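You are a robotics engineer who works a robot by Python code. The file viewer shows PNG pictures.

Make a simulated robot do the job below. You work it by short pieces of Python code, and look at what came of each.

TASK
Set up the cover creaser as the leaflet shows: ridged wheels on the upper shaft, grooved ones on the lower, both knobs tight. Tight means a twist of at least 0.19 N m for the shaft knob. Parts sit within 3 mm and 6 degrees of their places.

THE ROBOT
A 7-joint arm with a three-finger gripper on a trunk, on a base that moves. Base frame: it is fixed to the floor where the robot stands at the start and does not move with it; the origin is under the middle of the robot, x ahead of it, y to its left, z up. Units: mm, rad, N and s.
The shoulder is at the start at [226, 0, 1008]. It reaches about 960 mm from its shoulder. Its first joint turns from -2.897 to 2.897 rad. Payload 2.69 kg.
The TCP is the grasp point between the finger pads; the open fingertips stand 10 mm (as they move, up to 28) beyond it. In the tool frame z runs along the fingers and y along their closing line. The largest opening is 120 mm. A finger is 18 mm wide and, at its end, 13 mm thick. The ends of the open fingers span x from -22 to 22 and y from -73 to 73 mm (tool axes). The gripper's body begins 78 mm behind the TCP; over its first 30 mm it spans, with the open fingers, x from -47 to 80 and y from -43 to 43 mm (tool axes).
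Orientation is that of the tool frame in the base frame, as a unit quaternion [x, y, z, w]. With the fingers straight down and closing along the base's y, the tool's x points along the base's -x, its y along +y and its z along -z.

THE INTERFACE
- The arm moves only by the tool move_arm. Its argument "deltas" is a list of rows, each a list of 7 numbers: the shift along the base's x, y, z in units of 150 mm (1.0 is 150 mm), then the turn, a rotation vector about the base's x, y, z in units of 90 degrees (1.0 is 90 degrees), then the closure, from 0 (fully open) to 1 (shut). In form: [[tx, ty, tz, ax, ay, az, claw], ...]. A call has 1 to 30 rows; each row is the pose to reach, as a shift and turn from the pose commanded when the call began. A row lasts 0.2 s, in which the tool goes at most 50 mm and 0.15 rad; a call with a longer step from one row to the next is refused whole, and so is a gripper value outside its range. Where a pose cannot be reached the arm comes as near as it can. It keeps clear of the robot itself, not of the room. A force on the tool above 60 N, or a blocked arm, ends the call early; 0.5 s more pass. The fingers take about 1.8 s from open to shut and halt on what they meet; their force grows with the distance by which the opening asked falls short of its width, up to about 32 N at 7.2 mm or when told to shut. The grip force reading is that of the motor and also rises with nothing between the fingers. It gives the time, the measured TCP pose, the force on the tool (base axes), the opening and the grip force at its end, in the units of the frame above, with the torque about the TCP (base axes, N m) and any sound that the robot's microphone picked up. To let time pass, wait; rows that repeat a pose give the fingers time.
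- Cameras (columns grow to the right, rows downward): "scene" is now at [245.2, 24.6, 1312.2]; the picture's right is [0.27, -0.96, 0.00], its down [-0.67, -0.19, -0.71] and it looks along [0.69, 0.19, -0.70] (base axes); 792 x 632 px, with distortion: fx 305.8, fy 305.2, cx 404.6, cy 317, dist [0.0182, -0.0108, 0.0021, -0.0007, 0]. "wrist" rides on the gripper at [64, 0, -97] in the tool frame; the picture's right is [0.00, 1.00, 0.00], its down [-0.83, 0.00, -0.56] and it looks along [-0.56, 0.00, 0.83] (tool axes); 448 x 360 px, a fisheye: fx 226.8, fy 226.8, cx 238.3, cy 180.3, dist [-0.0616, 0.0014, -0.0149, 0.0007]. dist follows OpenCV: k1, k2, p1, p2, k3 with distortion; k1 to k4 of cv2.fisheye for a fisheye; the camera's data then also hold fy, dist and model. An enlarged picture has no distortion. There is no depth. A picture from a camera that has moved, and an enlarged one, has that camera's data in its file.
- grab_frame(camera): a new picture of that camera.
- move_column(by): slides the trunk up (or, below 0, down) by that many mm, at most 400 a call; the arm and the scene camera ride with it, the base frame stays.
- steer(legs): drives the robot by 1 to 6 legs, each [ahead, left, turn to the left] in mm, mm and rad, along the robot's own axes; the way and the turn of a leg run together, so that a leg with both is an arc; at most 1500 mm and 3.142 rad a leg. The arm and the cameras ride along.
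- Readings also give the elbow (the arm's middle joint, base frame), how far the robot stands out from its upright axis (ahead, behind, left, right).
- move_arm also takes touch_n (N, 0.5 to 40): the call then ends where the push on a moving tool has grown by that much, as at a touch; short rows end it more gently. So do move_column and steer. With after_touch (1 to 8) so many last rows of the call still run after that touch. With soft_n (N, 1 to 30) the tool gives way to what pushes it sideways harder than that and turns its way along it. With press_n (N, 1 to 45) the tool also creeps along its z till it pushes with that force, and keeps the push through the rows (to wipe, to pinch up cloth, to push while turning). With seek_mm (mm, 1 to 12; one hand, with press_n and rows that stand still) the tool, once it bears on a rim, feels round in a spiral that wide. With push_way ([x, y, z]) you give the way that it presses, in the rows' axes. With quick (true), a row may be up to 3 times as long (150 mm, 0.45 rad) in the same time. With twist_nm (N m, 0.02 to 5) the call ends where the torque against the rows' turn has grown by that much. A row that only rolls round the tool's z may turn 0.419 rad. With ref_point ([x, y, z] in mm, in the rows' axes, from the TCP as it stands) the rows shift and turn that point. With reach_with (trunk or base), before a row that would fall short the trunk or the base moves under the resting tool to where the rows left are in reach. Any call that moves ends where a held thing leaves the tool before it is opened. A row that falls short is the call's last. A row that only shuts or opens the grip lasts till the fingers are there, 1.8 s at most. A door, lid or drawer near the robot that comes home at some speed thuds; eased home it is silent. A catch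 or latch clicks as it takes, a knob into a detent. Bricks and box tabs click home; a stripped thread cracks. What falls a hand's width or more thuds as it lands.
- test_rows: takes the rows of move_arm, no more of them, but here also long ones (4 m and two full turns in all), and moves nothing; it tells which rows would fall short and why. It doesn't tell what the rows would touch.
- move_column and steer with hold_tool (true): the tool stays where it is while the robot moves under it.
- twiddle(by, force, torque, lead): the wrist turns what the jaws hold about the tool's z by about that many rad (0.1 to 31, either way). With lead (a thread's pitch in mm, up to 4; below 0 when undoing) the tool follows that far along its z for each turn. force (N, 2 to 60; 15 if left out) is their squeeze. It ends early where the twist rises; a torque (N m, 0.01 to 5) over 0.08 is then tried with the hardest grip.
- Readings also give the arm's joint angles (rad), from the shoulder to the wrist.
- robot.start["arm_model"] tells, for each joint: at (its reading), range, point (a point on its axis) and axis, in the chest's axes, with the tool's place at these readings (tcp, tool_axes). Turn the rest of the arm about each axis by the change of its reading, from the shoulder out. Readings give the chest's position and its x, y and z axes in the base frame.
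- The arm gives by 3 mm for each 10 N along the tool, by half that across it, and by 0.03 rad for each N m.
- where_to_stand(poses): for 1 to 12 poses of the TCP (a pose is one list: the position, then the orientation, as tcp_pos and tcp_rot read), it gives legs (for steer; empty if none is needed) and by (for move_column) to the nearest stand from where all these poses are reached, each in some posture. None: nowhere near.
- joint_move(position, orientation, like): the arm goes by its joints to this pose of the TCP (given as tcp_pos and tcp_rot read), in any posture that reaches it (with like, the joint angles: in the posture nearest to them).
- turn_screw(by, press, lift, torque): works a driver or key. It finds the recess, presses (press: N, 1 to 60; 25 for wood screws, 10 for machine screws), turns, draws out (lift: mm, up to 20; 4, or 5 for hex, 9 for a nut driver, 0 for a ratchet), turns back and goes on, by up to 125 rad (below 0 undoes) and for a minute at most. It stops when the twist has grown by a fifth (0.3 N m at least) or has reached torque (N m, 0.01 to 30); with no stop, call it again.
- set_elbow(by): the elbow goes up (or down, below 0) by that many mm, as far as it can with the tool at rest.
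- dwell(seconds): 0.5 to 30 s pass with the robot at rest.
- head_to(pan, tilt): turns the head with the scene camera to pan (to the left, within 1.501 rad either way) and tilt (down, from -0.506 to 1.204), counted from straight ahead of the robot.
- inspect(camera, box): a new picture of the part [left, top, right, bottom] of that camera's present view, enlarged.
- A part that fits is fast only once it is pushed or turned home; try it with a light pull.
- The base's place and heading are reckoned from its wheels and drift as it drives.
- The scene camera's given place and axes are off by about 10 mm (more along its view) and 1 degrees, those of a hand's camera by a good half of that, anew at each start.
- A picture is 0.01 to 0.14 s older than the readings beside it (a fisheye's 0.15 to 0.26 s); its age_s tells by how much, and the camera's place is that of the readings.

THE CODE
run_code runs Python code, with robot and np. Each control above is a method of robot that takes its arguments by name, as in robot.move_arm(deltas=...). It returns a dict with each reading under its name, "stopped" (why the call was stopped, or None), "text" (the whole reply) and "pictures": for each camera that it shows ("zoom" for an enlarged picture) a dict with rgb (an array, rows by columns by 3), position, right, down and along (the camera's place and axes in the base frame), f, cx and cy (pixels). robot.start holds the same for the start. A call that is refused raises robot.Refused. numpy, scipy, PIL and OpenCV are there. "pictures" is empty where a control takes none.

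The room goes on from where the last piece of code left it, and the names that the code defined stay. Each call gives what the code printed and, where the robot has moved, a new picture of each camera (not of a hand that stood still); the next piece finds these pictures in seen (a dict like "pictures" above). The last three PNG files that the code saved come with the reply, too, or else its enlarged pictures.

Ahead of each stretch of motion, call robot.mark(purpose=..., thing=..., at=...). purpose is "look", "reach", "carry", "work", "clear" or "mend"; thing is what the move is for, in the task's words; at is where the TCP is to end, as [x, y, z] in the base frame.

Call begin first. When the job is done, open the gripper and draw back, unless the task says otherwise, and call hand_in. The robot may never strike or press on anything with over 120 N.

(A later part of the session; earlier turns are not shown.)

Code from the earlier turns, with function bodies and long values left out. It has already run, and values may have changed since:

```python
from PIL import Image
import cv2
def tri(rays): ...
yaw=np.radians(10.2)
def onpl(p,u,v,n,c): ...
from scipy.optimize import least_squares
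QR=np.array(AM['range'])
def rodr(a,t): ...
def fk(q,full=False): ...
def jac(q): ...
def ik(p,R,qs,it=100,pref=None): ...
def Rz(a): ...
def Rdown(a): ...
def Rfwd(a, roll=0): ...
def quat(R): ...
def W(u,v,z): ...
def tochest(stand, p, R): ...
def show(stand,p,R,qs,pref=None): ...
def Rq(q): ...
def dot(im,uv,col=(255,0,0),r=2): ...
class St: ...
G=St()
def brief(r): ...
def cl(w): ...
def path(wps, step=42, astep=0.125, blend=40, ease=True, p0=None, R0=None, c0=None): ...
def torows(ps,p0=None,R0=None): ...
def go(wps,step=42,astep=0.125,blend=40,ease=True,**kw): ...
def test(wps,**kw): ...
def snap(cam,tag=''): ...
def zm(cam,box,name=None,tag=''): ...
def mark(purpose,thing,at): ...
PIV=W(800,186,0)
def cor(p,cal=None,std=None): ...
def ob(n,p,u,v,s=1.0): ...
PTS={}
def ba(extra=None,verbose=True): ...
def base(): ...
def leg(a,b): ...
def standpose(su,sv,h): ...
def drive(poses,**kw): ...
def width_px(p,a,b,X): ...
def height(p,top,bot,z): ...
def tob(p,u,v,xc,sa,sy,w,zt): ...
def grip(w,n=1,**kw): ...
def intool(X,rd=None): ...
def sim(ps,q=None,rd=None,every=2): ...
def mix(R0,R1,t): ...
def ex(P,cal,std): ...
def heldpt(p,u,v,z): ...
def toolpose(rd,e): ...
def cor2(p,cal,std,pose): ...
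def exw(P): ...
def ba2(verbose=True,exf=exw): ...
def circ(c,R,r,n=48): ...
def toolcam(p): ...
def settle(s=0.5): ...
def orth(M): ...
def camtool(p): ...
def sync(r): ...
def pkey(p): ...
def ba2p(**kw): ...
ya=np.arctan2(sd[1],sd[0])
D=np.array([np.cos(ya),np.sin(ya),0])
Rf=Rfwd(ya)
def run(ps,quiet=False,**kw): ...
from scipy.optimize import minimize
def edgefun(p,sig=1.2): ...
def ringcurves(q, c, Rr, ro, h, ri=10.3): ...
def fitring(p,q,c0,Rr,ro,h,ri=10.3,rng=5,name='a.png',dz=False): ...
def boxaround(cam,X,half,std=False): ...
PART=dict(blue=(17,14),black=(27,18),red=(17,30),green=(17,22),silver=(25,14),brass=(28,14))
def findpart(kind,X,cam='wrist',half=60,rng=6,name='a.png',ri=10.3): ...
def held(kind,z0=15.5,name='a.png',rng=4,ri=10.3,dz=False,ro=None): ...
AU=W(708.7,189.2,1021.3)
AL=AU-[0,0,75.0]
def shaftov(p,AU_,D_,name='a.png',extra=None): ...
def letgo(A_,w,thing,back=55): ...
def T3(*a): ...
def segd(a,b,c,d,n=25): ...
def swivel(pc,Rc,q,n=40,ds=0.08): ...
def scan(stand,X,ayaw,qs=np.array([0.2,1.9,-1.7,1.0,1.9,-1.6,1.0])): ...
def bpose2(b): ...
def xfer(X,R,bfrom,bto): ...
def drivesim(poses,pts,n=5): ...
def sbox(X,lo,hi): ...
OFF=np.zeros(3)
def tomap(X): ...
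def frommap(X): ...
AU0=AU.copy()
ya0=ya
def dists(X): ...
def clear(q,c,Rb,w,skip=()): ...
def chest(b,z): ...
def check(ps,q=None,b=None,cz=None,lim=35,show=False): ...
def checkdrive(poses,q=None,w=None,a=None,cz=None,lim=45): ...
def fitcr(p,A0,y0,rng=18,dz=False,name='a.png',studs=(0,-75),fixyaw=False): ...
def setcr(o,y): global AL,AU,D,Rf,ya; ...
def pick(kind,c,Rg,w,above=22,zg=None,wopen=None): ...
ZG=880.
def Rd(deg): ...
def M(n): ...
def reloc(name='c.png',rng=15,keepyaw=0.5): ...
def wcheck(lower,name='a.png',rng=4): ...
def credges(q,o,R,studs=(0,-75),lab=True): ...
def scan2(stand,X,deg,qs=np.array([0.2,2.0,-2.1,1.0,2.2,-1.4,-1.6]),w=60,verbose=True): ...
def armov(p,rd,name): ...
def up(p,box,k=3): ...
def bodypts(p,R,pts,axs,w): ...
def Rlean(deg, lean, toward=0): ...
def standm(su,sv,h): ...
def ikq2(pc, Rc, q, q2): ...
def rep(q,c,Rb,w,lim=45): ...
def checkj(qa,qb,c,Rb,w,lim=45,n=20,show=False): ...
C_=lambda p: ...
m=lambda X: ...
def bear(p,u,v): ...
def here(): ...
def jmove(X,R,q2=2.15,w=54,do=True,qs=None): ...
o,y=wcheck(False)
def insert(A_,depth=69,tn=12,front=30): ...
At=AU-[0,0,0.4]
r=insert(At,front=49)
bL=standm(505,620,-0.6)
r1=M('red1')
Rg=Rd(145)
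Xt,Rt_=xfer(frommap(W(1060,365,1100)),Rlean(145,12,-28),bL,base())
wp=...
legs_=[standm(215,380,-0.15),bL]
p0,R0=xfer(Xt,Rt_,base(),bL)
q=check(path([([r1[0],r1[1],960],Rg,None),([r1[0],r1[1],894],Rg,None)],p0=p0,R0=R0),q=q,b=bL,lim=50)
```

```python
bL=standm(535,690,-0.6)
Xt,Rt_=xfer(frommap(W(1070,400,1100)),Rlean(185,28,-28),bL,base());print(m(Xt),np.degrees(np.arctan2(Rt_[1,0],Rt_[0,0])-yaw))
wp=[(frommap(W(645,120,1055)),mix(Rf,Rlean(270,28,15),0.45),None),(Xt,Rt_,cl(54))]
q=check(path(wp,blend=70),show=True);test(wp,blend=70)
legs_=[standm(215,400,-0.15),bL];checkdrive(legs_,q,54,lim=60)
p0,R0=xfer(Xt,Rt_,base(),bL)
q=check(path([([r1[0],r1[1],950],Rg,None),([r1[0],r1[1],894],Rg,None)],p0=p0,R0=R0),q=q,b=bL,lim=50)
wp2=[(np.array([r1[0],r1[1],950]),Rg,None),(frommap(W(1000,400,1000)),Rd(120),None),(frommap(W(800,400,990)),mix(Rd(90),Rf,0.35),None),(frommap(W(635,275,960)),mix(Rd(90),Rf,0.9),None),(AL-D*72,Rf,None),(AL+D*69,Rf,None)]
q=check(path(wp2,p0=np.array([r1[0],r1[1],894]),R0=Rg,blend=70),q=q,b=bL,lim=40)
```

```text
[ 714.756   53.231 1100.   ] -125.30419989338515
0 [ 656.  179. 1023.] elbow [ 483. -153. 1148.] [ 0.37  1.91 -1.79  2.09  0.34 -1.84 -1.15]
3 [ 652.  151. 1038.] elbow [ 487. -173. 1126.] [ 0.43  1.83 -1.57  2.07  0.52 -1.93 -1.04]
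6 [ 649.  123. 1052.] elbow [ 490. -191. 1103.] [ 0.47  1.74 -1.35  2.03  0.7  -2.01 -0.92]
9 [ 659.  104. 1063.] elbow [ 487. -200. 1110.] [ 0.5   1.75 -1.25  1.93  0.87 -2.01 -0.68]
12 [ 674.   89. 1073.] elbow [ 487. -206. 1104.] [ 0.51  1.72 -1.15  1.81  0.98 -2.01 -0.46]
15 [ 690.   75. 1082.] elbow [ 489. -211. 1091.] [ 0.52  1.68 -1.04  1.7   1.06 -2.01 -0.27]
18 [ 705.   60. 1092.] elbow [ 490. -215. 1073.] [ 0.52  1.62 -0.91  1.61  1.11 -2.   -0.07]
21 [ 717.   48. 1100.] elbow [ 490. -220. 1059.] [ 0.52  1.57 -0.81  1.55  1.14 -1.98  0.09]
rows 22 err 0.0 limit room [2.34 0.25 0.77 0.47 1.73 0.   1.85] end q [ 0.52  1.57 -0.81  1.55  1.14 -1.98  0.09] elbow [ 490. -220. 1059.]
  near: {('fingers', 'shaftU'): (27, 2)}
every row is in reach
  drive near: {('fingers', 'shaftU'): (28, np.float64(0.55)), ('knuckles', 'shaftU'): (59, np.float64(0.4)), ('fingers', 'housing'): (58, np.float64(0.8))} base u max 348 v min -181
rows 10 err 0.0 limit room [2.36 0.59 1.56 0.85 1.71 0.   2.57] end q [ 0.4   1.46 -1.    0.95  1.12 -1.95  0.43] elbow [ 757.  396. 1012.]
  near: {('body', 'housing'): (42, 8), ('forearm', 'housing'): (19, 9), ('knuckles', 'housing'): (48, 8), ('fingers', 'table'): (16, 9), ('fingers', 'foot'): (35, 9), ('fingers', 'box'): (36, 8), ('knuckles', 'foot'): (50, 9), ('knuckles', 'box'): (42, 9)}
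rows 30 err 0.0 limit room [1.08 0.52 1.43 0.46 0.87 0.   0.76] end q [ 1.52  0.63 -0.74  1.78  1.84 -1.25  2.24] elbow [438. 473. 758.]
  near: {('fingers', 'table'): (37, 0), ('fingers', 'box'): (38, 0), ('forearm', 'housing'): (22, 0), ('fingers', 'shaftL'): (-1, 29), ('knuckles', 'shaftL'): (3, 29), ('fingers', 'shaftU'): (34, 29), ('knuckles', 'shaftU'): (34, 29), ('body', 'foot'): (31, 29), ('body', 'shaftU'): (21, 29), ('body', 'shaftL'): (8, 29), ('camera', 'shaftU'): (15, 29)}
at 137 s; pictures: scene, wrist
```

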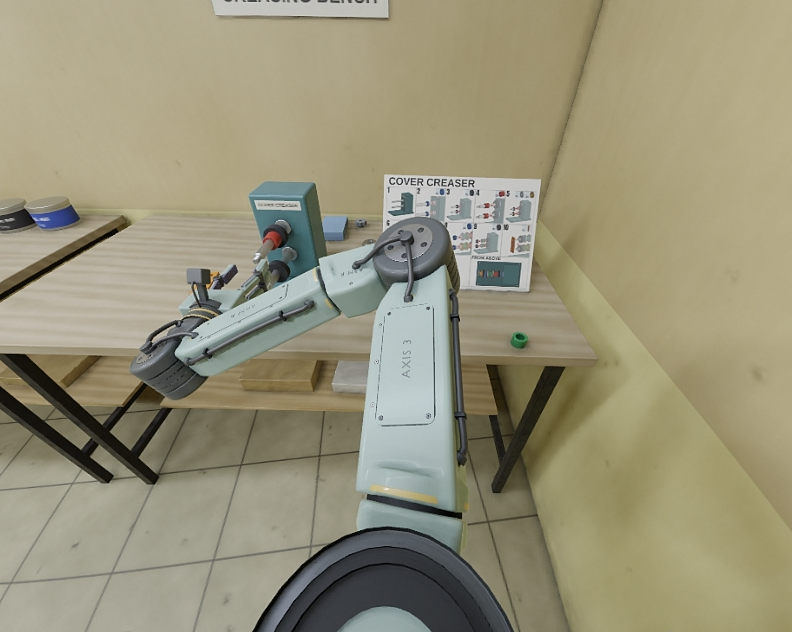

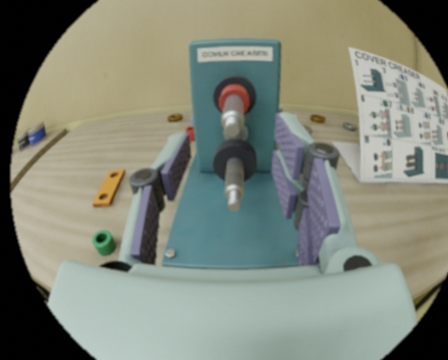

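```python
def ikrow(pc,Rc,q):
    q,e=ik(pc,Rc,q)
    g=np.maximum(0,0.3-(q-QR[:,0]))-np.maximum(0,0.3-(QR[:,1]-q))
    if np.abs(g).max()>0:
        nv=np.linalg.svd(jac(q)[2])[2][-1];q,e=ik(pc,Rc,np.clip(q+nv*np.clip(1.0*(nv@g),-.1,.1),QR[:,0],QR[:,1]))
    return q,e
def check(ps,q=None,b=None,cz=None,lim=35,show=False):
    q=np.array(G.r['joint angles']) if q is None else q
    c,Rb=(np.array(G.r['chest position']),np.array(G.r['chest axes']).T) if b is None else chest(b,cz or G.r['chest position'][2])
    worst={};qs=[];em=0
    for i,(p,R,cw) in enumerate(ps):
        q,e=ikrow(Rb.T@(p-c),Rb.T@R,q);qs.append(q);em=max(em,e)
        for k,d in clear(q,c,Rb,120*(1-cw)).items():
            if d<worst.get(k,(lim,))[0]: worst[k]=(round(d),i)
        if show and (i%3==0): print(i,np.round(m(p)),'elbow',np.round(m(c+Rb@fk(q,True)[2][3])),np.round(q,2))
    qs=np.array(qs);print('rows',len(ps),'err %.1f'%em,'limit room',np.round(np.minimum(qs-QR[:,0],QR[:,1]-qs).min(0),2),'end q',np.round(q,2),'elbow',np.round(m(c+Rb@fk(q,True)[2][3])));print('  near:',worst)
    G.worst=worst;G.em=em;return q
q=check(path(wp,blend=70))
mark('reach','red spacer',[r1[0],r1[1],894])
r=go(wp,blend=70);checkdrive(legs_,lim=60)
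r=drive(legs_)
o,y=reloc('a.png',rng=20)
```

```text
rows 22 err 0.0 limit room [2.16 0.22 0.77 0.47 1.4  0.11 1.85] end q [ 0.7   1.81 -1.09  1.55  1.47 -1.7   0.17] elbow [ 459. -263. 1137.]
  near: {('fingers', 'shaftU'): (27, 2)}
t 141.9 stop: None tcp [699.35, 175.54, 1099.46] uvz [ 719.383   48.921 1099.46 ] F [0.1, -0.2, 0.3] Tq [-0.03, 0.01, -0.01] w 53.8 ff 0.2
   q [0.675, 1.785, -1.066, 1.538, 1.428, -1.733, 0.168] elbow [ 462.2   -261.481 1127.   ] base [-51.1, -193.5, 0.382] chest z 1034.5
   > joints allow a turn about the tool's z of: [2.793, -3.142]
  drive near: {('fingers', 'shaftU'): (27, np.float64(0.55)), ('knuckles', 'shaftU'): (58, np.float64(0.4)), ('fingers', 'housing'): (57, np.float64(0.8))} base u max 348 v min -181
legs [[ 95.593 615.277  -0.359]
 [193.169 492.04   -0.45 ]]
t 151.0 stop: None tcp [981.61, 566.31, 1099.22] uvz [1066.381  383.532 1099.22 ] F [0.1, 0.0, 0.5] Tq [-0.02, 0.01, -0.02] w 53.8 ff 0.1
   q [0.675, 1.787, -1.066, 1.538, 1.426, -1.733, 0.166] elbow [ 663.992  359.702 1127.9  ] base [203.6, 862.6, -0.439] chest z 1033.5
creaser shift along,left 20.4 -18.3 dz 0.0 yaw 0.37 deg score 158
at 151 s; pictures: scene, wrist, a.png
```

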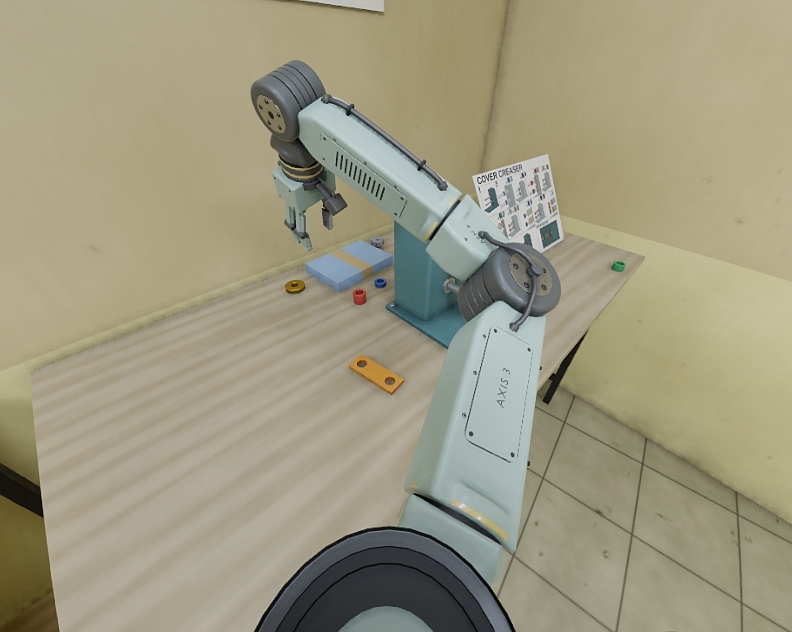

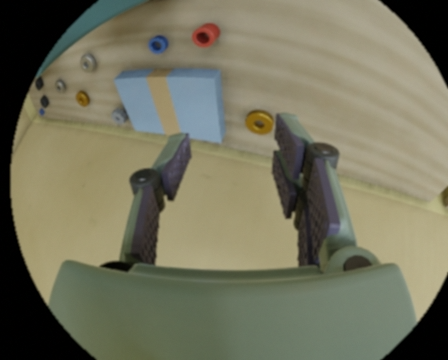

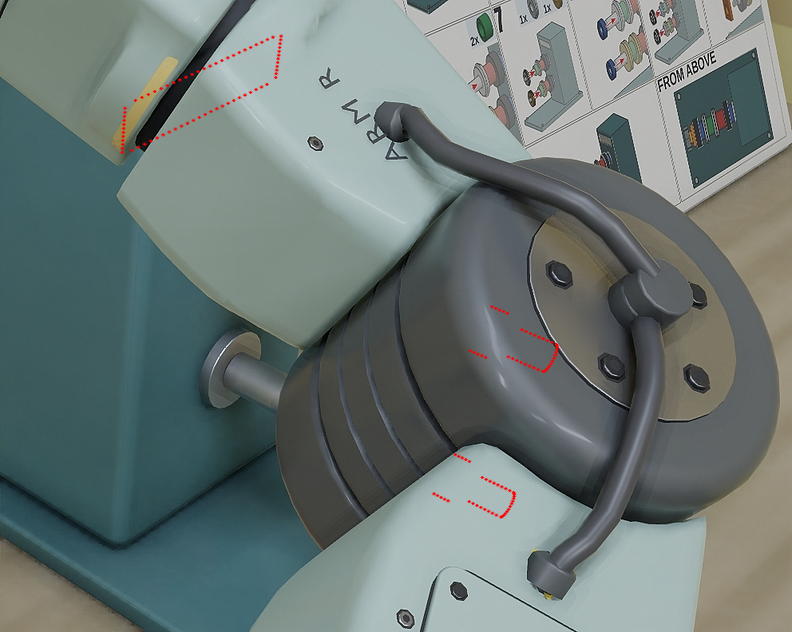

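```python
PART['brass']=(26.5,14);PART['plate']=(10.6,10)
def relocparts(items,cam='scene',rng=14,half=22,wyaw=150):
    A_=[];B_=[];ims=[]
    for n,k in items:
        c=findpart(k,M(n),cam=cam,half=half,rng=rng,name='t.png');A_.append(c[:2]);B_.append(PTS[n][:2]);ims.append(cv2.resize(np.array(Image.open('t.png')),(396,316)))
    A_=np.array(A_);B_=np.array(B_);o0=OFF.copy()
    def res(x): return np.r_[((A_-PIV[:2])@Rz(x[2])[:2,:2].T+PIV[:2]+x[:2]-B_).ravel(),(x[2]-o0[2])*wyaw]
    s=least_squares(res,o0);OFF[:]=s.x;print('OFF',o0,'->',OFF,'res',s.fun[:-1]);setcr(frommap(AU0),ya0-OFF[2]);Image.fromarray(np.hstack(ims)).save('a.png')
relocparts([('red1','red'),('blue3','blue'),('brass2','brass'),('plA','plate')])
r1=M('red1')
wp=[([r1[0],r1[1],935],Rg,None)]
q=check(path(wp+[([r1[0],r1[1],894],Rg,None)]),lim=45)
```

```text
red at [1082.948  287.224  880.   ] shift [ -3.634 -16.701   0.   ]
blue at [1101.741  194.689  864.   ] shift [ -7.942 -16.687   0.   ]
brass at [1244.248  384.853  864.   ] shift [-15.643 -12.172   0.   ]
plate at [813.506 428.031 860.   ] shift [-14.78   -3.681   0.   ]
OFF [-3.64   4.653  0.005] -> [ 5.719 17.067  0.012] res [ 7.771 -2.867  4.141 -3.39  -5.737  0.375 -6.174  5.882]
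AU [ 699.904  174.629 1021.3  ] yaw 10.199058870774085 OFF [ 5.719 17.067  0.012]
rows 9 err 0.0 limit room [2.19 0.38 1.13 0.91 1.29 0.22 2.54] end q [ 0.5   1.66 -1.44  0.96  1.57 -1.73  0.46] elbow [ 736.  393. 1071.]
  near: {('body', 'housing'): (42, 8), ('forearm', 'housing'): (18, 8), ('fingers', 'table'): (16, 8), ('fingers', 'foot'): (35, 8), ('fingers', 'box'): (36, 8), ('knuckles', 'box'): (42, 8)}
at 151 s; pictures: t.png, a.png
```

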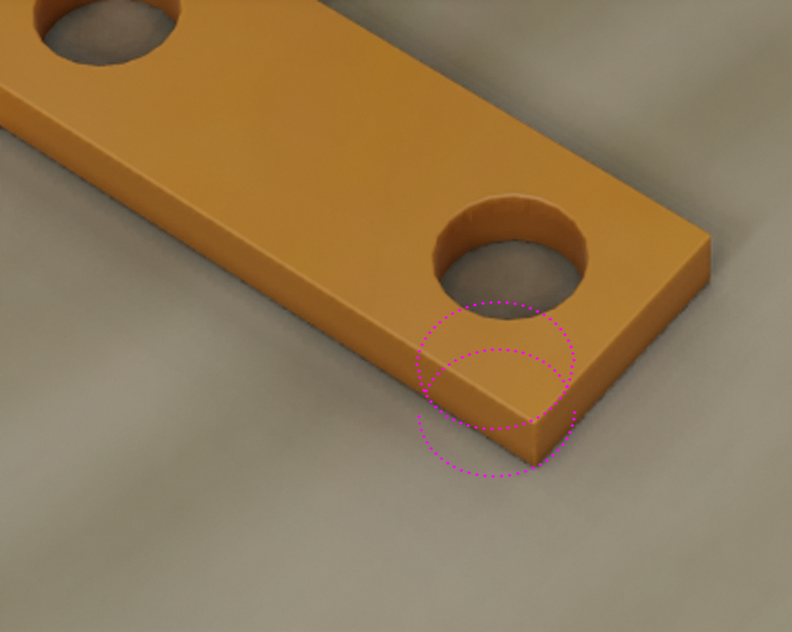

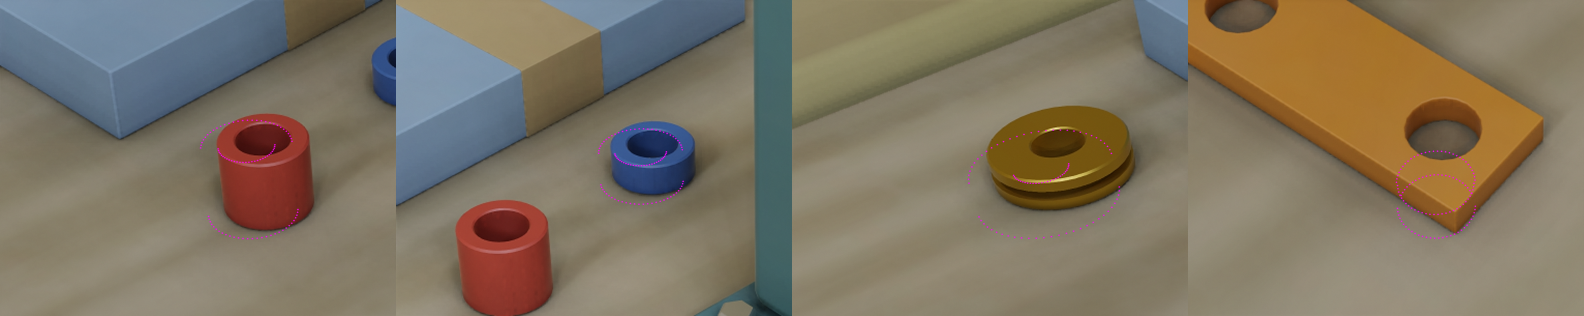

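```python
def fitring(p,q,c0,Rr,ro,h,ri=10.3,rng=5,name='a.png',dz=False):
    pxmm=q['f']/np.linalg.norm(c0-q['position']);stp=float(np.clip(rng/8,0.7,1.6))
    f=edgefun(p,max(1.2,0.12*pxmm));fc=edgefun(p,max(1.2,0.35*stp*pxmm))
    def sc(x,f=f):
        return -sum(w*f(uv,nr).sum() for uv,nr,w in ringcurves(q,c0+Rr@np.r_[x[0],x[1],x[2] if dz else 0],Rr,ro,h,ri) if len(uv))
    g=np.arange(-rng,rng+.01,stp);best=min(((sc([a,b,0],fc),a,b) for a in g for b in g))
    x0=np.array([best[1],best[2],0.])
    s=minimize(sc,x0,method='Nelder-Mead',options=dict(initial_simplex=x0+np.array([[0,0,0],[.4,0,0],[0,.4,0],[0,0,1.]]),xatol=.03,fatol=.01))
    c=c0+Rr@np.r_[s.x[0],s.x[1],s.x[2] if dz else 0]
    if name:
        im=p['rgb'].copy()
        for uv,nr,w in ringcurves(q,c,Rr,ro,h,ri): dot(im,uv,(255,0,255),0.9 if im.shape[1]<500 else 1.6)
        Image.fromarray(im).save(name)
    return c
OFF[:]=[-3.64,4.653,0.005]
relocparts([('red1','red'),('blue3','blue'),('brass2','brass'),('plA','plate')],rng=30,half=30)
r1=M('red1')
wp=[([r1[0],r1[1],935],Rg,None)]
q=check(path(wp+[([r1[0],r1[1],894],Rg,None)]),lim=45)
```

```text
red at [1082.091  280.233  880.   ] shift [ -4.47  -23.744   0.   ]
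blue at [1102.588  187.14   864.   ] shift [ -7.092 -24.292   0.   ]
brass at [1255.371  370.884  864.   ] shift [ -4.482 -26.225   0.   ]
plate at [825.168 414.055 860.   ] shift [ -3.074 -17.663   0.   ]
OFF [-3.64   4.653  0.005] -> [-0.255 24.239  0.021] res [ 0.921 -0.338 -0.126 -0.737 -0.633 -0.28  -0.163  1.355]
AU [ 704.239  167.339 1021.3  ] yaw 9.670994213795952 OFF [-0.255 24.239  0.021]
rows 9 err 0.0 limit room [2.19 0.38 1.13 0.83 1.3  0.22 2.59] end q [ 0.47  1.66 -1.43  0.88  1.55 -1.73  0.41] elbow [ 740.  407. 1071.]
  near: {('body', 'housing'): (41, 7), ('fingers', 'table'): (16, 8), ('fingers', 'foot'): (35, 8), ('fingers', 'box'): (36, 8), ('forearm', 'housing'): (21, 8), ('knuckles', 'box'): (42, 8)}
at 151 s; pictures: t.png, a.png
```

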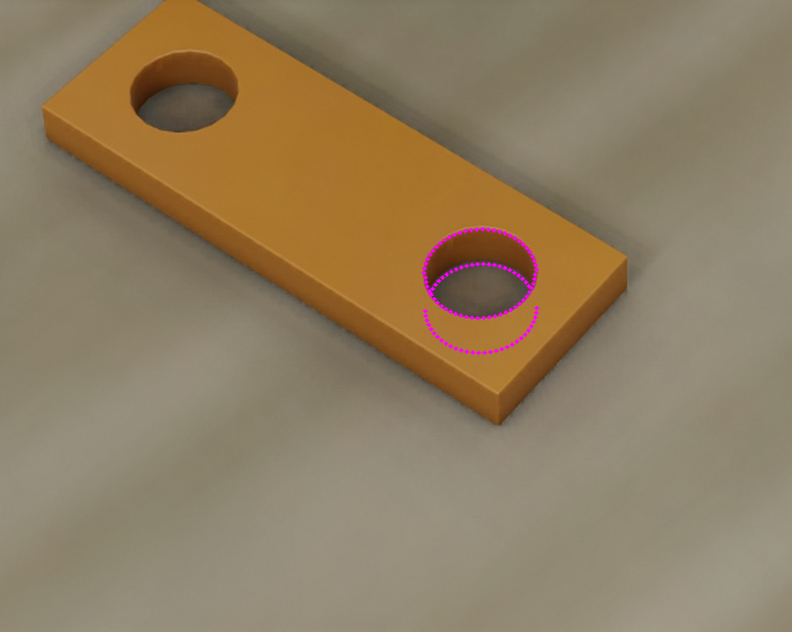

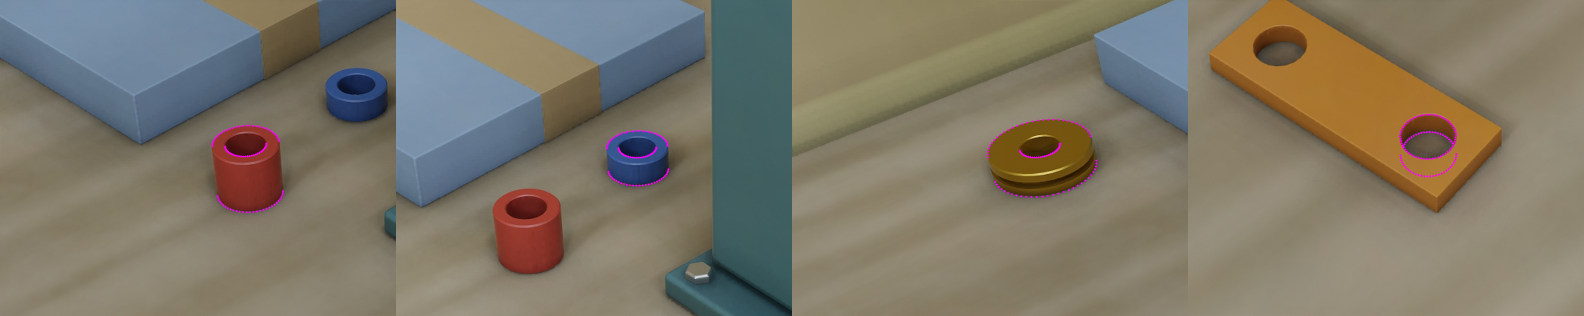

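```python
r=go(wp);settle();print(rep(*here(),54))
c=findpart('red',r1,rng=6,half=70)
q=check(path([([c[0],c[1],895],Rg,None)],step=15),lim=45)
```

```text
t 153.1 stop: None tcp [1012.17, 467.88, 933.82] uvz [1079.028  281.246  933.82 ] F [0.4, -0.3, -0.4] Tq [0.01, 0.03, -0.03] w 53.8 ff 0.1
   q [0.426, 1.648, -1.25, 0.827, 1.403, -1.859, 0.389] elbow [ 750.355  395.271 1074.6  ] base [203.4, 862.5, -0.439] chest z 1033.9
   > joints allow a turn about the tool's z of: [2.618, -3.316]
{('body', 'housing'): 40, ('forearm', 'housing'): 35}
red at [1082.015  279.613  880.   ] shift [ 0.761 -1.134  0.   ]
rows 4 err 0.0 limit room [2.41 0.52 1.22 0.81 1.4  0.17 2.59] end q [ 0.45  1.62 -1.35  0.87  1.47 -1.78  0.41] elbow [ 743.  408. 1061.]
  near: {('fingers', 'box'): (36, 3), ('body', 'housing'): (41, 3), ('forearm', 'housing'): (20, 3), ('fingers', 'table'): (17, 3), ('fingers', 'foot'): (36, 3), ('knuckles', 'box'): (42, 3)}
at 154 s; pictures: scene, wrist, a.png
```

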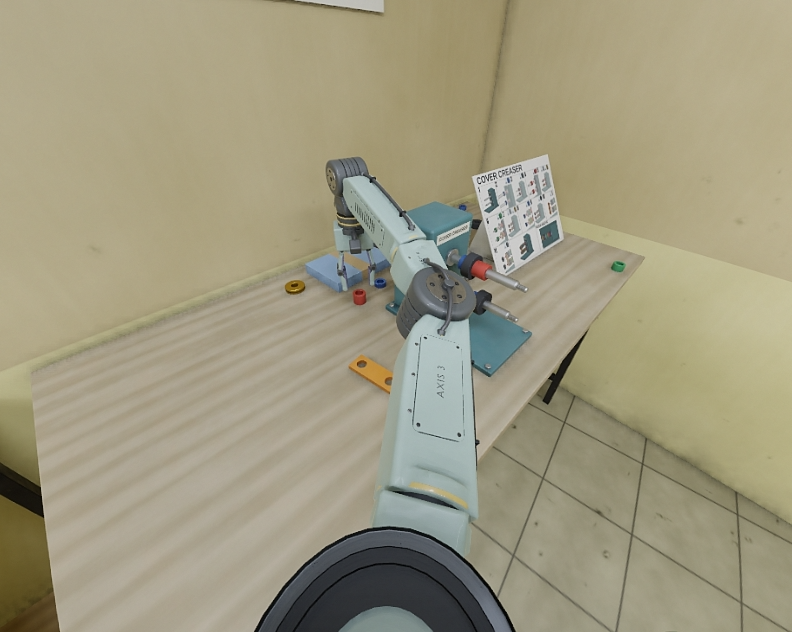

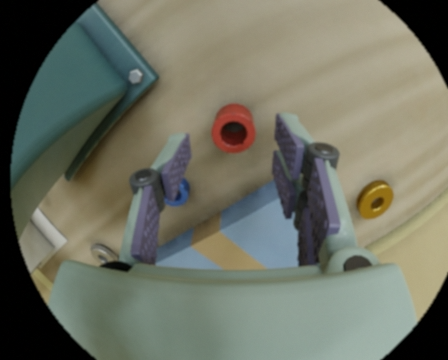

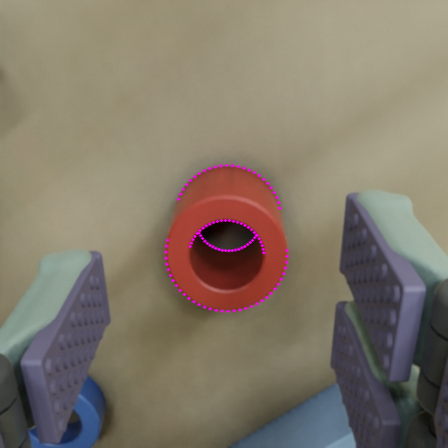

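```python
r=pick('red',c,Rg,22,above=5,zg=895)
hc=held('red',z0=G.meas[2]-880,name=None)
F=lambda u,v,z: frommap(W(u,v,z))
wp2=[(G.p+W(0,8,50),Rg,None),(F(1000,400,1000),Rd(120),None),(F(800,400,990),mix(Rd(90),Rf,0.35),None),(F(630,275,960),mix(Rd(90),Rf,0.9),None),(AL-D*72,Rf,None)]
q=check(path(wp2,blend=70),lim=40);test(wp2+[(AL+D*69,Rf,None)],blend=70)
def okpath(lim=12): return G.em<1 and all(v[0]>=lim for k,v in G.worst.items() if k!=('fingers','table'))
if okpath() and abs(r['width']-33)<2:
    mark('carry','red spacer',AL+D*69)
    r=go(wp2,blend=70);settle();print('off',Rf.T@(G.p-AL))
    o1,y1=reloc('b.png',rng=8);o,y=wcheck(True,rng=8)
```

```text
down F [-0.3, -0.3, 0.4] None err [ 2.49  -0.82   0.822]
t 156.1 stop: None tcp [1018.2, 466.64, 895.92] uvz [1084.743  278.957  895.92 ] F [-0.4, 0.9, -0.6] Tq [-0.02, -0.01, -0.01] w 33.0 ff 31.7
   q [0.44, 1.6, -1.29, 0.852, 1.408, -1.796, 0.4] elbow [ 746.988  387.85  1052.5  ] base [203.4, 862.5, -0.439] chest z 1035.3
   > mean force: [0.35, -0.07, 0.09]
   > joints allow a turn about the tool's z of: [2.618, -3.316]
held red [ 0.865  0.495 15.922]
rows 27 err 0.0 limit room [0.77 0.35 1.24 0.51 0.53 0.14 1.  ] end q [ 1.97  0.92 -1.14  1.65  2.33 -1.24  1.98] elbow [302. 513. 830.]
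  near: {('fingers', 'table'): (37, 0), ('forearm', 'housing'): (29, 0)}
every row is in reach
t 162.0 stop: None tcp [593.82, 275.31, 946.77] uvz [633.188 165.802 946.77 ] F [0.5, 1.1, -0.8] Tq [-0.02, 0.03, 0.02] w 33.0 ff 30.7
   q [1.955, 0.918, -1.117, 1.642, 2.314, -1.248, 1.997] elbow [307.651 496.873 825.6  ] base [203.4, 862.5, -0.439] chest z 1034.9
   > joints allow a turn about the tool's z of: [1.396, -5.236]
off [  0.55    1.748 -70.737]
creaser shift along,left -0.7 2.7 dz 0.0 yaw -0.14 deg score 603
creaser shift along,left 1.7 0.9 dz -0.5 yaw 0.10 deg score 645
at 162 s; pictures: scene, wrist, b.png, a.png
```

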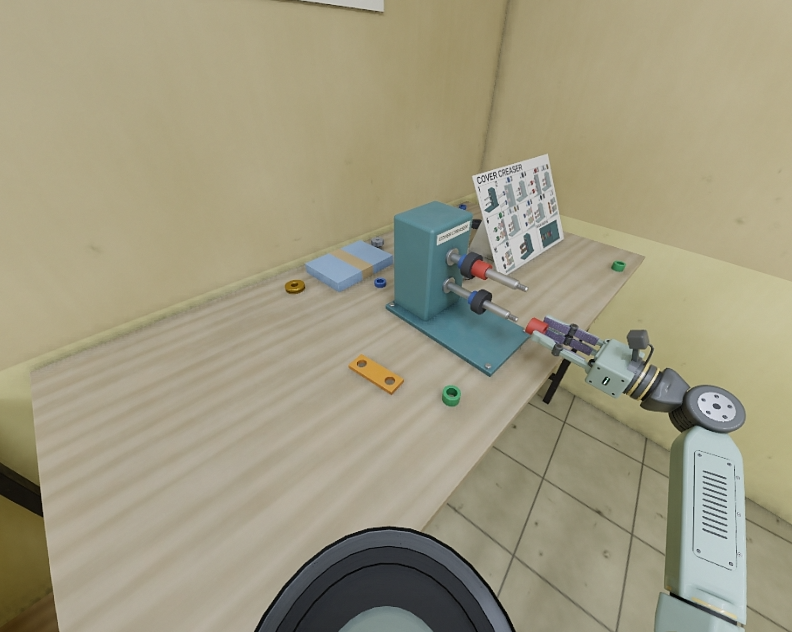

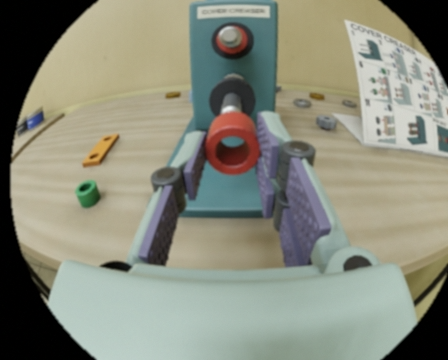

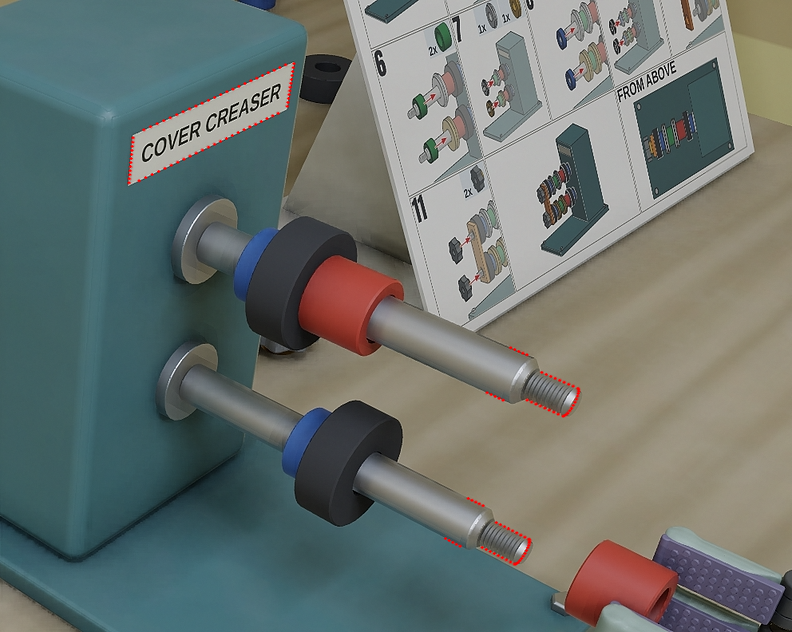

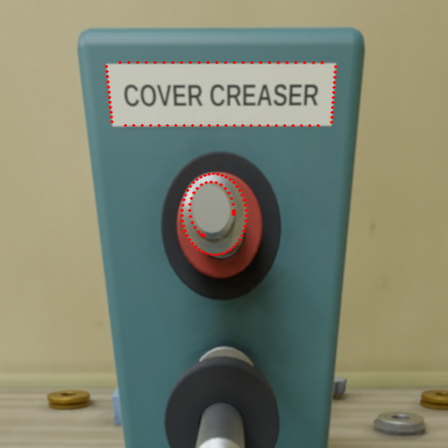

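```python
setcr(AU+Rz(ya)@[1.0,1.0,0],ya-np.radians(0.15))
At=AL-[0,0,0.8]
r=insert(At,front=46)
if not r['stopped']: letgo(At,74,'red spacer')
```

```text
AU [ 705.248  168.33  1021.3  ] yaw 9.520994213795952 OFF [-1.143 23.302  0.024]
t 168.6 stop: None tcp [732.49, 302.93, 946.11] uvz [774.558 168.43  946.11 ] F [-1.1, -3.4, -1.1] Tq [-0.01, 0.1, -0.1] w 33.0 ff 31.1
   q [1.765, 0.911, -1.196, 1.74, 2.189, -0.946, 2.073] elbow [350.2   457.211 823.2  ] base [203.4, 862.5, -0.439] chest z 1034.8
   > joints allow a turn about the tool's z of: [1.396, -5.236]
off [ 0.612 -0.925 69.302]
t 172.1 stop: None tcp [609.59, 283.03, 946.03] uvz [650.076 170.608 946.03 ] F [-0.5, 0.1, -0.3] Tq [0.0, 0.02, 0.0] w 74.2 ff 0.1
   q [1.95, 0.899, -1.134, 1.681, 2.29, -1.204, 2.016] elbow [314.652 497.95  824.5  ] base [203.4, 862.5, -0.439] chest z 1034.7
   > joints allow a turn about the tool's z of: [1.396, -5.236]
at 172 s; pictures: scene, wrist
```

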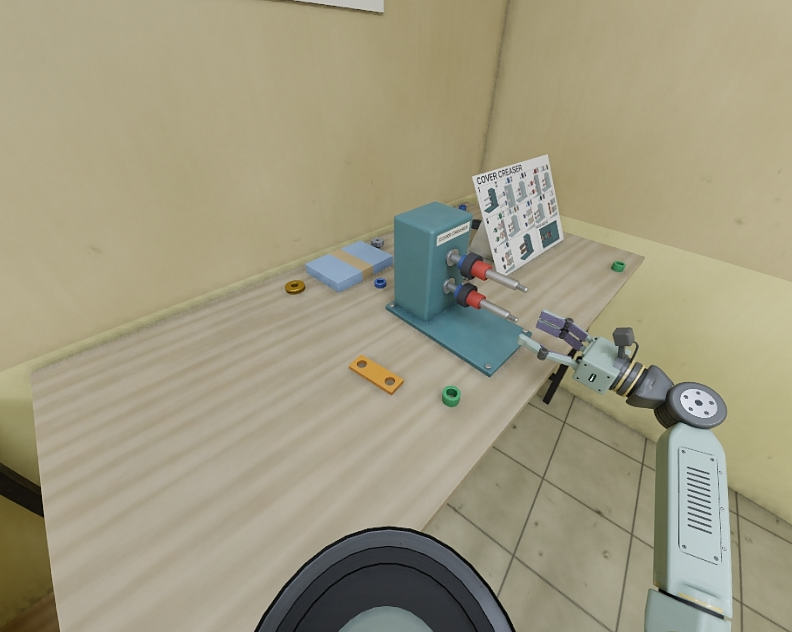

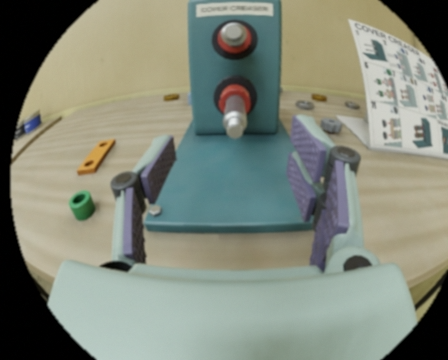

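```python
def Rdm(deg): return Rdown(yaw-OFF[2]+np.radians(deg))
Rd=Rdm
bL=base().copy();LST=(530,690,-0.6)
bP=standm(600,560,-0.3);b2=M('brass2');Rg=Rd(100)
Xt,Rt_=xfer([b2[0],b2[1],955],Rg,bP,base());print(m(Xt))
wp=[(F(645,280,960),mix(Rf,Rd(90),0.15),None),(F(800,410,990),mix(Rf,Rd(90),0.65),None),(F(980,410,975),mix(Rf,Rt_,0.92),None),(Xt,Rt_,cl(74))]
q=check(path(wp,blend=70),lim=40);ok=okpath();test(wp,blend=70);checkdrive([bP],q,74)
if ok:
    mark('reach','grooved wheel',[b2[0],b2[1],ZG])
    r=go(wp,blend=70);checkdrive([bP]);r=drive([bP]);settle()
    c=findpart('brass',b2,rng=14,half=70)
```

```text
[1111.615  360.522  955.   ]
rows 20 err 0.0 limit room [0.83 0.32 0.97 0.48 0.58 0.27 0.95] end q [ 0.35  1.83 -1.59  0.8   1.77 -1.73  1.56] elbow [ 765.  440. 1125.]
  near: {('fingers', 'shaftL'): (27, 1)}
every row is in reach
  drive near: {} base u max 384 v min 627
t 176.7 stop: None tcp [1036.02, 523.06, 955.49] uvz [1112.272  331.33   955.49 ] F [-0.3, 0.2, 0.2] Tq [0.01, 0.03, -0.01] w 74.2 ff 0.0
   q [0.358, 1.806, -1.55, 0.817, 1.731, -1.744, 1.585] elbow [ 765.809  415.656 1125.2  ] base [203.4, 862.5, -0.439] chest z 1035.7
   > joints allow a turn about the tool's z of: [1.396, -4.538]
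  drive near: {('fingers', 'box'): (44, np.float64(0.05)), ('forearm', 'housing'): (42, np.float64(1.0))} base u max 384 v min 627
legs [[ 124.926 -160.836    0.293]]
t 178.7 stop: None tcp [1169.51, 593.06, 953.85] uvz [1256.048  376.585  953.85 ] F [0.1, 0.1, 0.0] Tq [-0.05, -0.04, -0.01] w 74.2 ff 0.1
   q [0.36, 1.806, -1.55, 0.82, 1.731, -1.74, 1.587] elbow [ 902.615  355.479 1118.6  ] base [271.6, 675.1, -0.141] chest z 1035.9
brass at [1258.892  374.473  864.   ] shift [1.304 3.894 0.   ]
at 179 s; pictures: scene, wrist, a.png
```

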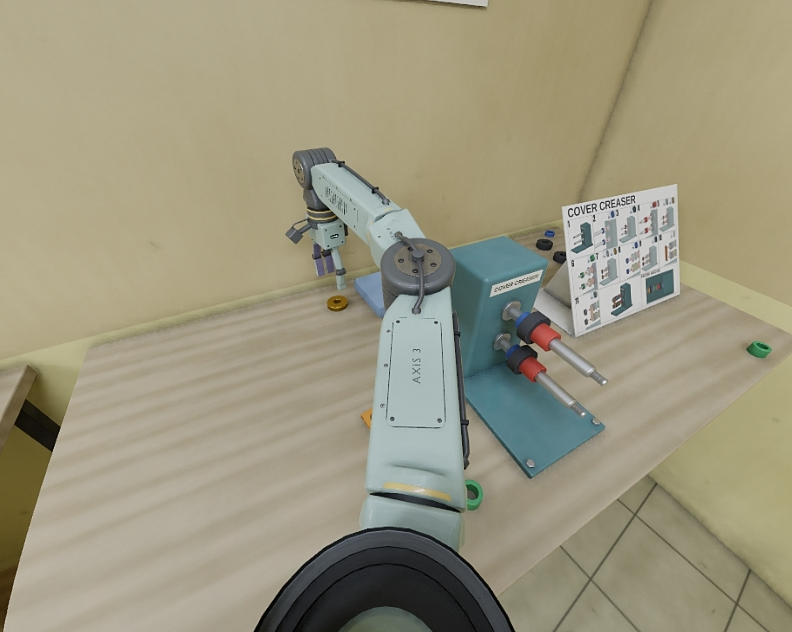

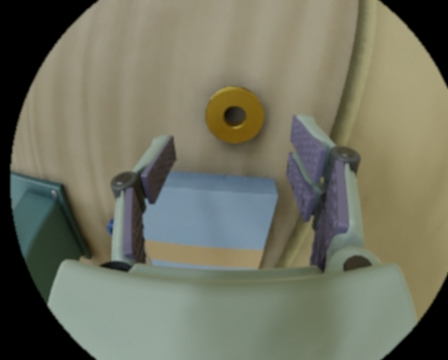

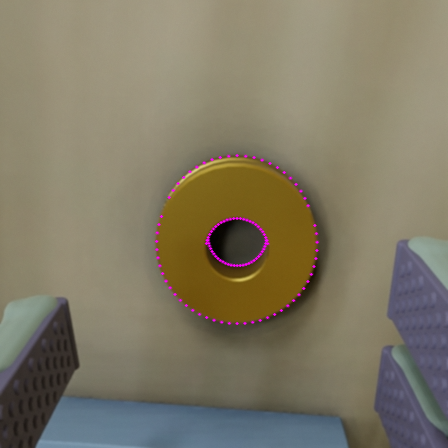

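```python
q=check(path([([c[0],c[1],900],Rg,None),([c[0],c[1],ZG],Rg,None)],step=22),lim=45)
if okpath():
    r=pick('brass',c,Rg,40,above=18);print(rep(*here(),54))
    hc=held('brass',z0=G.meas[2]-864)
```

```text
rows 5 err 0.0 limit room [2.47 0.37 0.97 0.8  1.13 0.28 1.39] end q [ 0.39  1.71 -1.59  0.9   1.69 -1.64  1.61] elbow [ 899.  365. 1087.]
  near: {('forearm', 'housing'): (32, 4), ('fingers', 'table'): (2, 4), ('knuckles', 'table'): (37, 4)}
down F [-0.3, 0.1, 0.5] None err [-0.962 -0.098  1.722]
t 181.5 stop: None tcp [1171.74, 591.23, 881.71] uvz [1257.919  374.389  881.71 ] F [-0.1, 0.1, 0.2] Tq [-0.09, 0.0, -0.01] w 52.1 ff 31.5
   q [0.396, 1.703, -1.573, 0.909, 1.676, -1.648, 1.625] elbow [ 899.327  338.899 1082.5  ] base [271.8, 674.6, -0.141] chest z 1037.5
   > mean force: [-0.15, -0.22, 0.4]
   > joints allow a turn about the tool's z of: [1.396, -4.538]
{('forearm', 'housing'): 31}
held brass [-0.771  0.161 17.713]
at 182 s; pictures: scene, wrist, a.png
```

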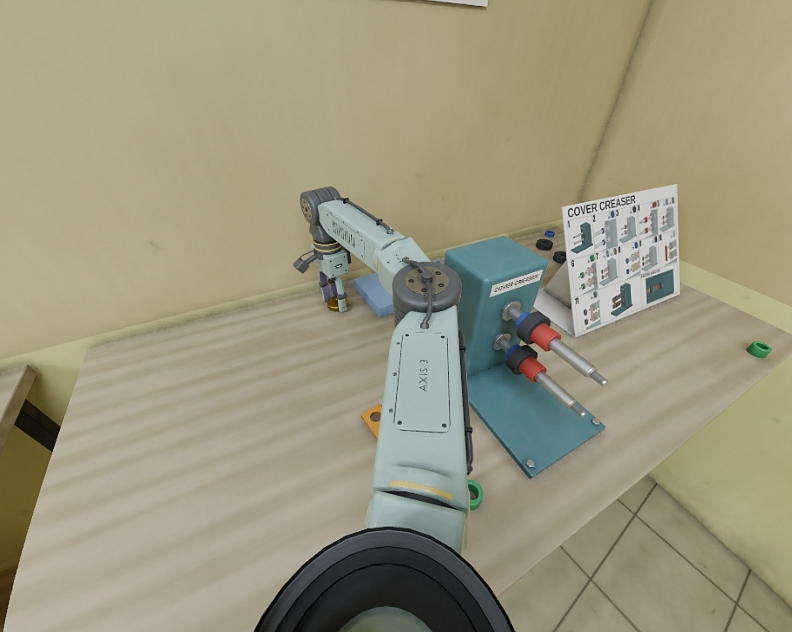

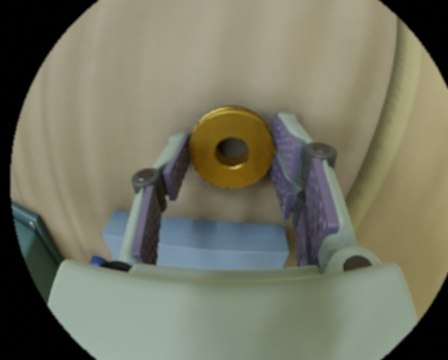

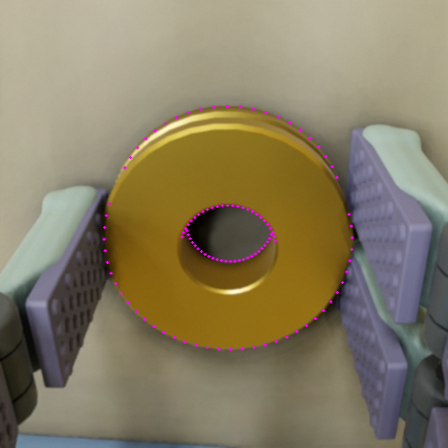

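```python
mark('carry','grooved wheel',AL+D*69)
r=go([(G.p+W(-10,12,80),Rg,None)])
bL=standm(510,665,-0.6);checkdrive([bL],w=52)
r=drive([bL])
wp2=[(F(980,410,980),mix(Rd(90),Rf,0.08),None),(F(800,405,990),mix(Rd(90),Rf,0.35),None),(F(635,275,960),mix(Rd(90),Rf,0.9),None),(AL-D*62,Rf,None)]
q=check(path(wp2,blend=70),lim=40)
if okpath():
    r=go(wp2,blend=70);settle();print('off',Rf.T@(G.p-AL))
    o1,y1=reloc('b.png',rng=14);o,y=wcheck(True,rng=12);hc=held('brass',z0=17,name='c.png')
```

```text
t 182.7 stop: None tcp [1159.67, 601.41, 959.75] uvz [1247.843  386.545  959.75 ] F [-0.3, 0.2, -2.6] Tq [0.03, -0.03, -0.03] w 52.1 ff 32.1
   q [0.387, 1.815, -1.525, 0.895, 1.737, -1.754, 1.637] elbow [ 890.239  344.294 1123.9  ] base [271.8, 674.6, -0.141] chest z 1034.0
   > joints allow a turn about the tool's z of: [1.396, -4.538]
  drive near: {('forearm', 'housing'): (41, np.float64(0.1)), ('body', 'housing'): (43, np.float64(1.0))} base u max 380 v min 629
legs [[-122.071  123.681   -0.305]]
t 184.6 stop: None tcp [1015.11, 498.35, 961.11] uvz [1087.317  310.713  961.11 ] F [0.1, -0.2, -2.2] Tq [-0.01, -0.03, 0.02] w 52.1 ff 32.0
   q [0.375, 1.817, -1.531, 0.88, 1.735, -1.763, 1.632] elbow [ 742.467  380.23  1122.2  ] base [187.6, 829.3, -0.439] chest z 1034.1
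rows 21 err 0.0 limit room [0.75 0.34 1.06 0.41 0.64 0.26 0.88] end q [ 2.    0.83 -1.15  1.81  2.22 -1.19  2.08] elbow [294. 496. 803.]
  near: {('fingers', 'shaftL'): (35, 19)}
t 189.2 stop: None tcp [601.16, 278.67, 944.35] uvz [641.007 167.81  944.35 ] F [1.1, -1.3, -2.3] Tq [-0.03, 0.07, -0.03] w 52.1 ff 31.9
   q [1.95, 0.77, -1.054, 1.801, 2.15, -1.255, 2.131] elbow [315.202 485.76  787.2  ] base [187.4, 829.8, -0.439] chest z 1033.1
   > joints allow a turn about the tool's z of: [1.222, -5.236]
off [ -1.691   0.961 -63.948]
creaser shift along,left -2.0 2.7 dz 0.0 yaw 0.01 deg score 579
creaser shift along,left -0.7 0.6 dz -0.4 yaw 0.21 deg score 619
held brass [-0.192 -0.066 17.   ]
at 190 s; pictures: scene, wrist, b.png, a.png, c.png
```

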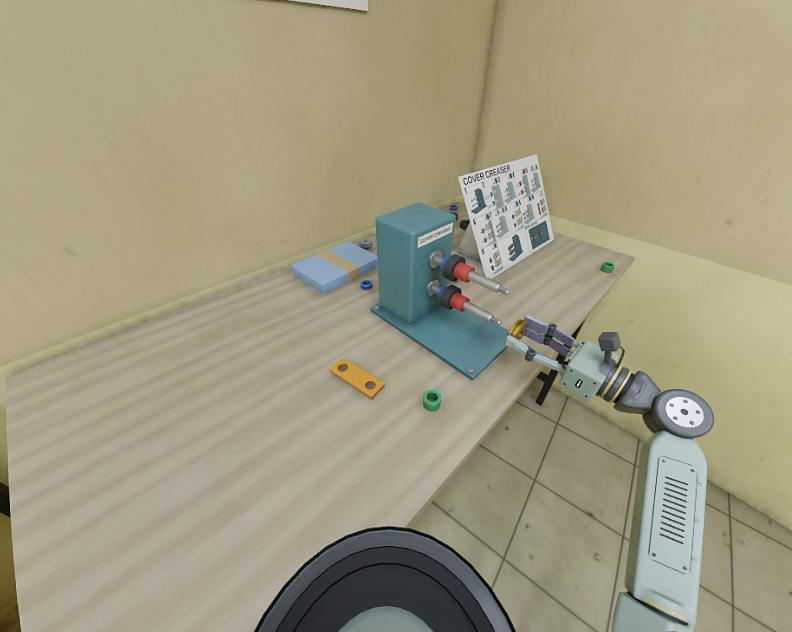

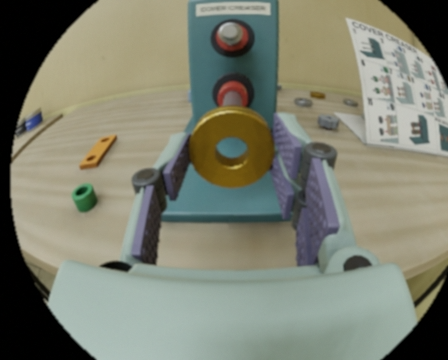

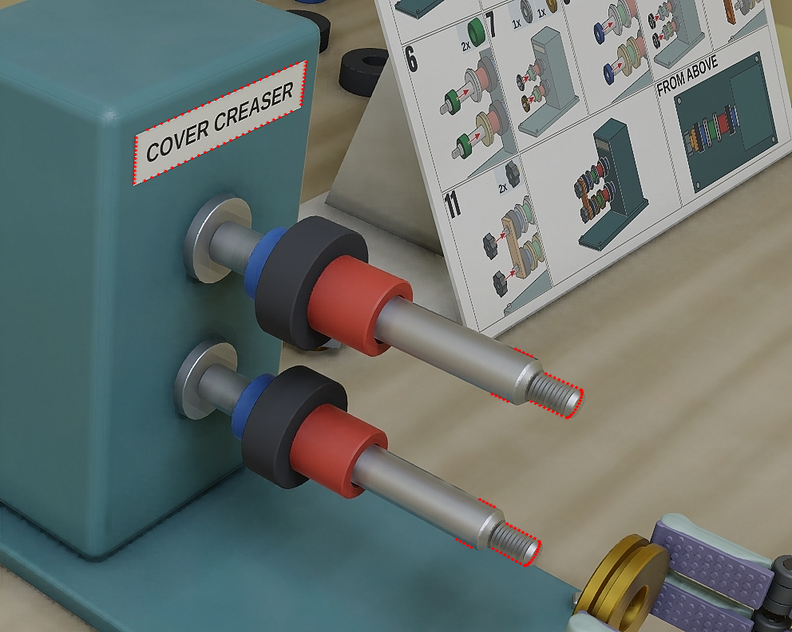

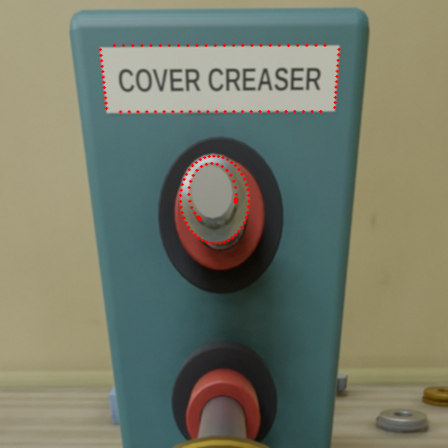

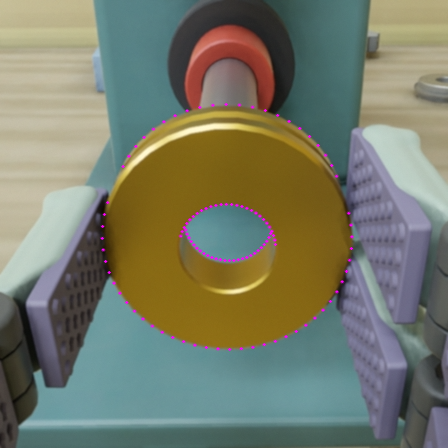

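```python
setcr(AU+Rz(ya)@[-0.5,0.6,0],ya)
At=AL-[0,0,0.4]
r=insert(At,front=31)
if not r['stopped']: letgo(At,72,'grooved wheel')
```

```text
AU [ 704.755  168.935 1021.3  ] yaw 9.520994213795952 OFF [-0.539 22.808  0.024]
t 195.6 stop: None tcp [734.0, 304.36, 946.2] uvz [776.297 169.57  946.2  ] F [-1.4, -1.9, -4.4] Tq [-0.04, 0.07, -0.05] w 52.1 ff 31.9
   q [1.735, 0.784, -1.122, 1.854, 2.007, -0.981, 2.206] elbow [353.923 441.199 788.2  ] base [187.4, 829.8, -0.439] chest z 1033.5
   > joints allow a turn about the tool's z of: [1.396, -5.236]
off [ 0.302 -1.48  71.525]
t 198.2 stop: None tcp [614.06, 283.5, 946.44] uvz [654.559 170.279 946.44 ] F [0.0, -0.4, -0.1] Tq [0.01, -0.02, 0.02] w 71.9 ff 0.1
   q [1.943, 0.763, -1.066, 1.815, 2.145, -1.23, 2.131] elbow [320.733 483.748 785.3  ] base [187.4, 829.8, -0.439] chest z 1033.6
   > joints allow a turn about the tool's z of: [1.396, -5.236]
at 198 s; pictures: scene, wrist
```

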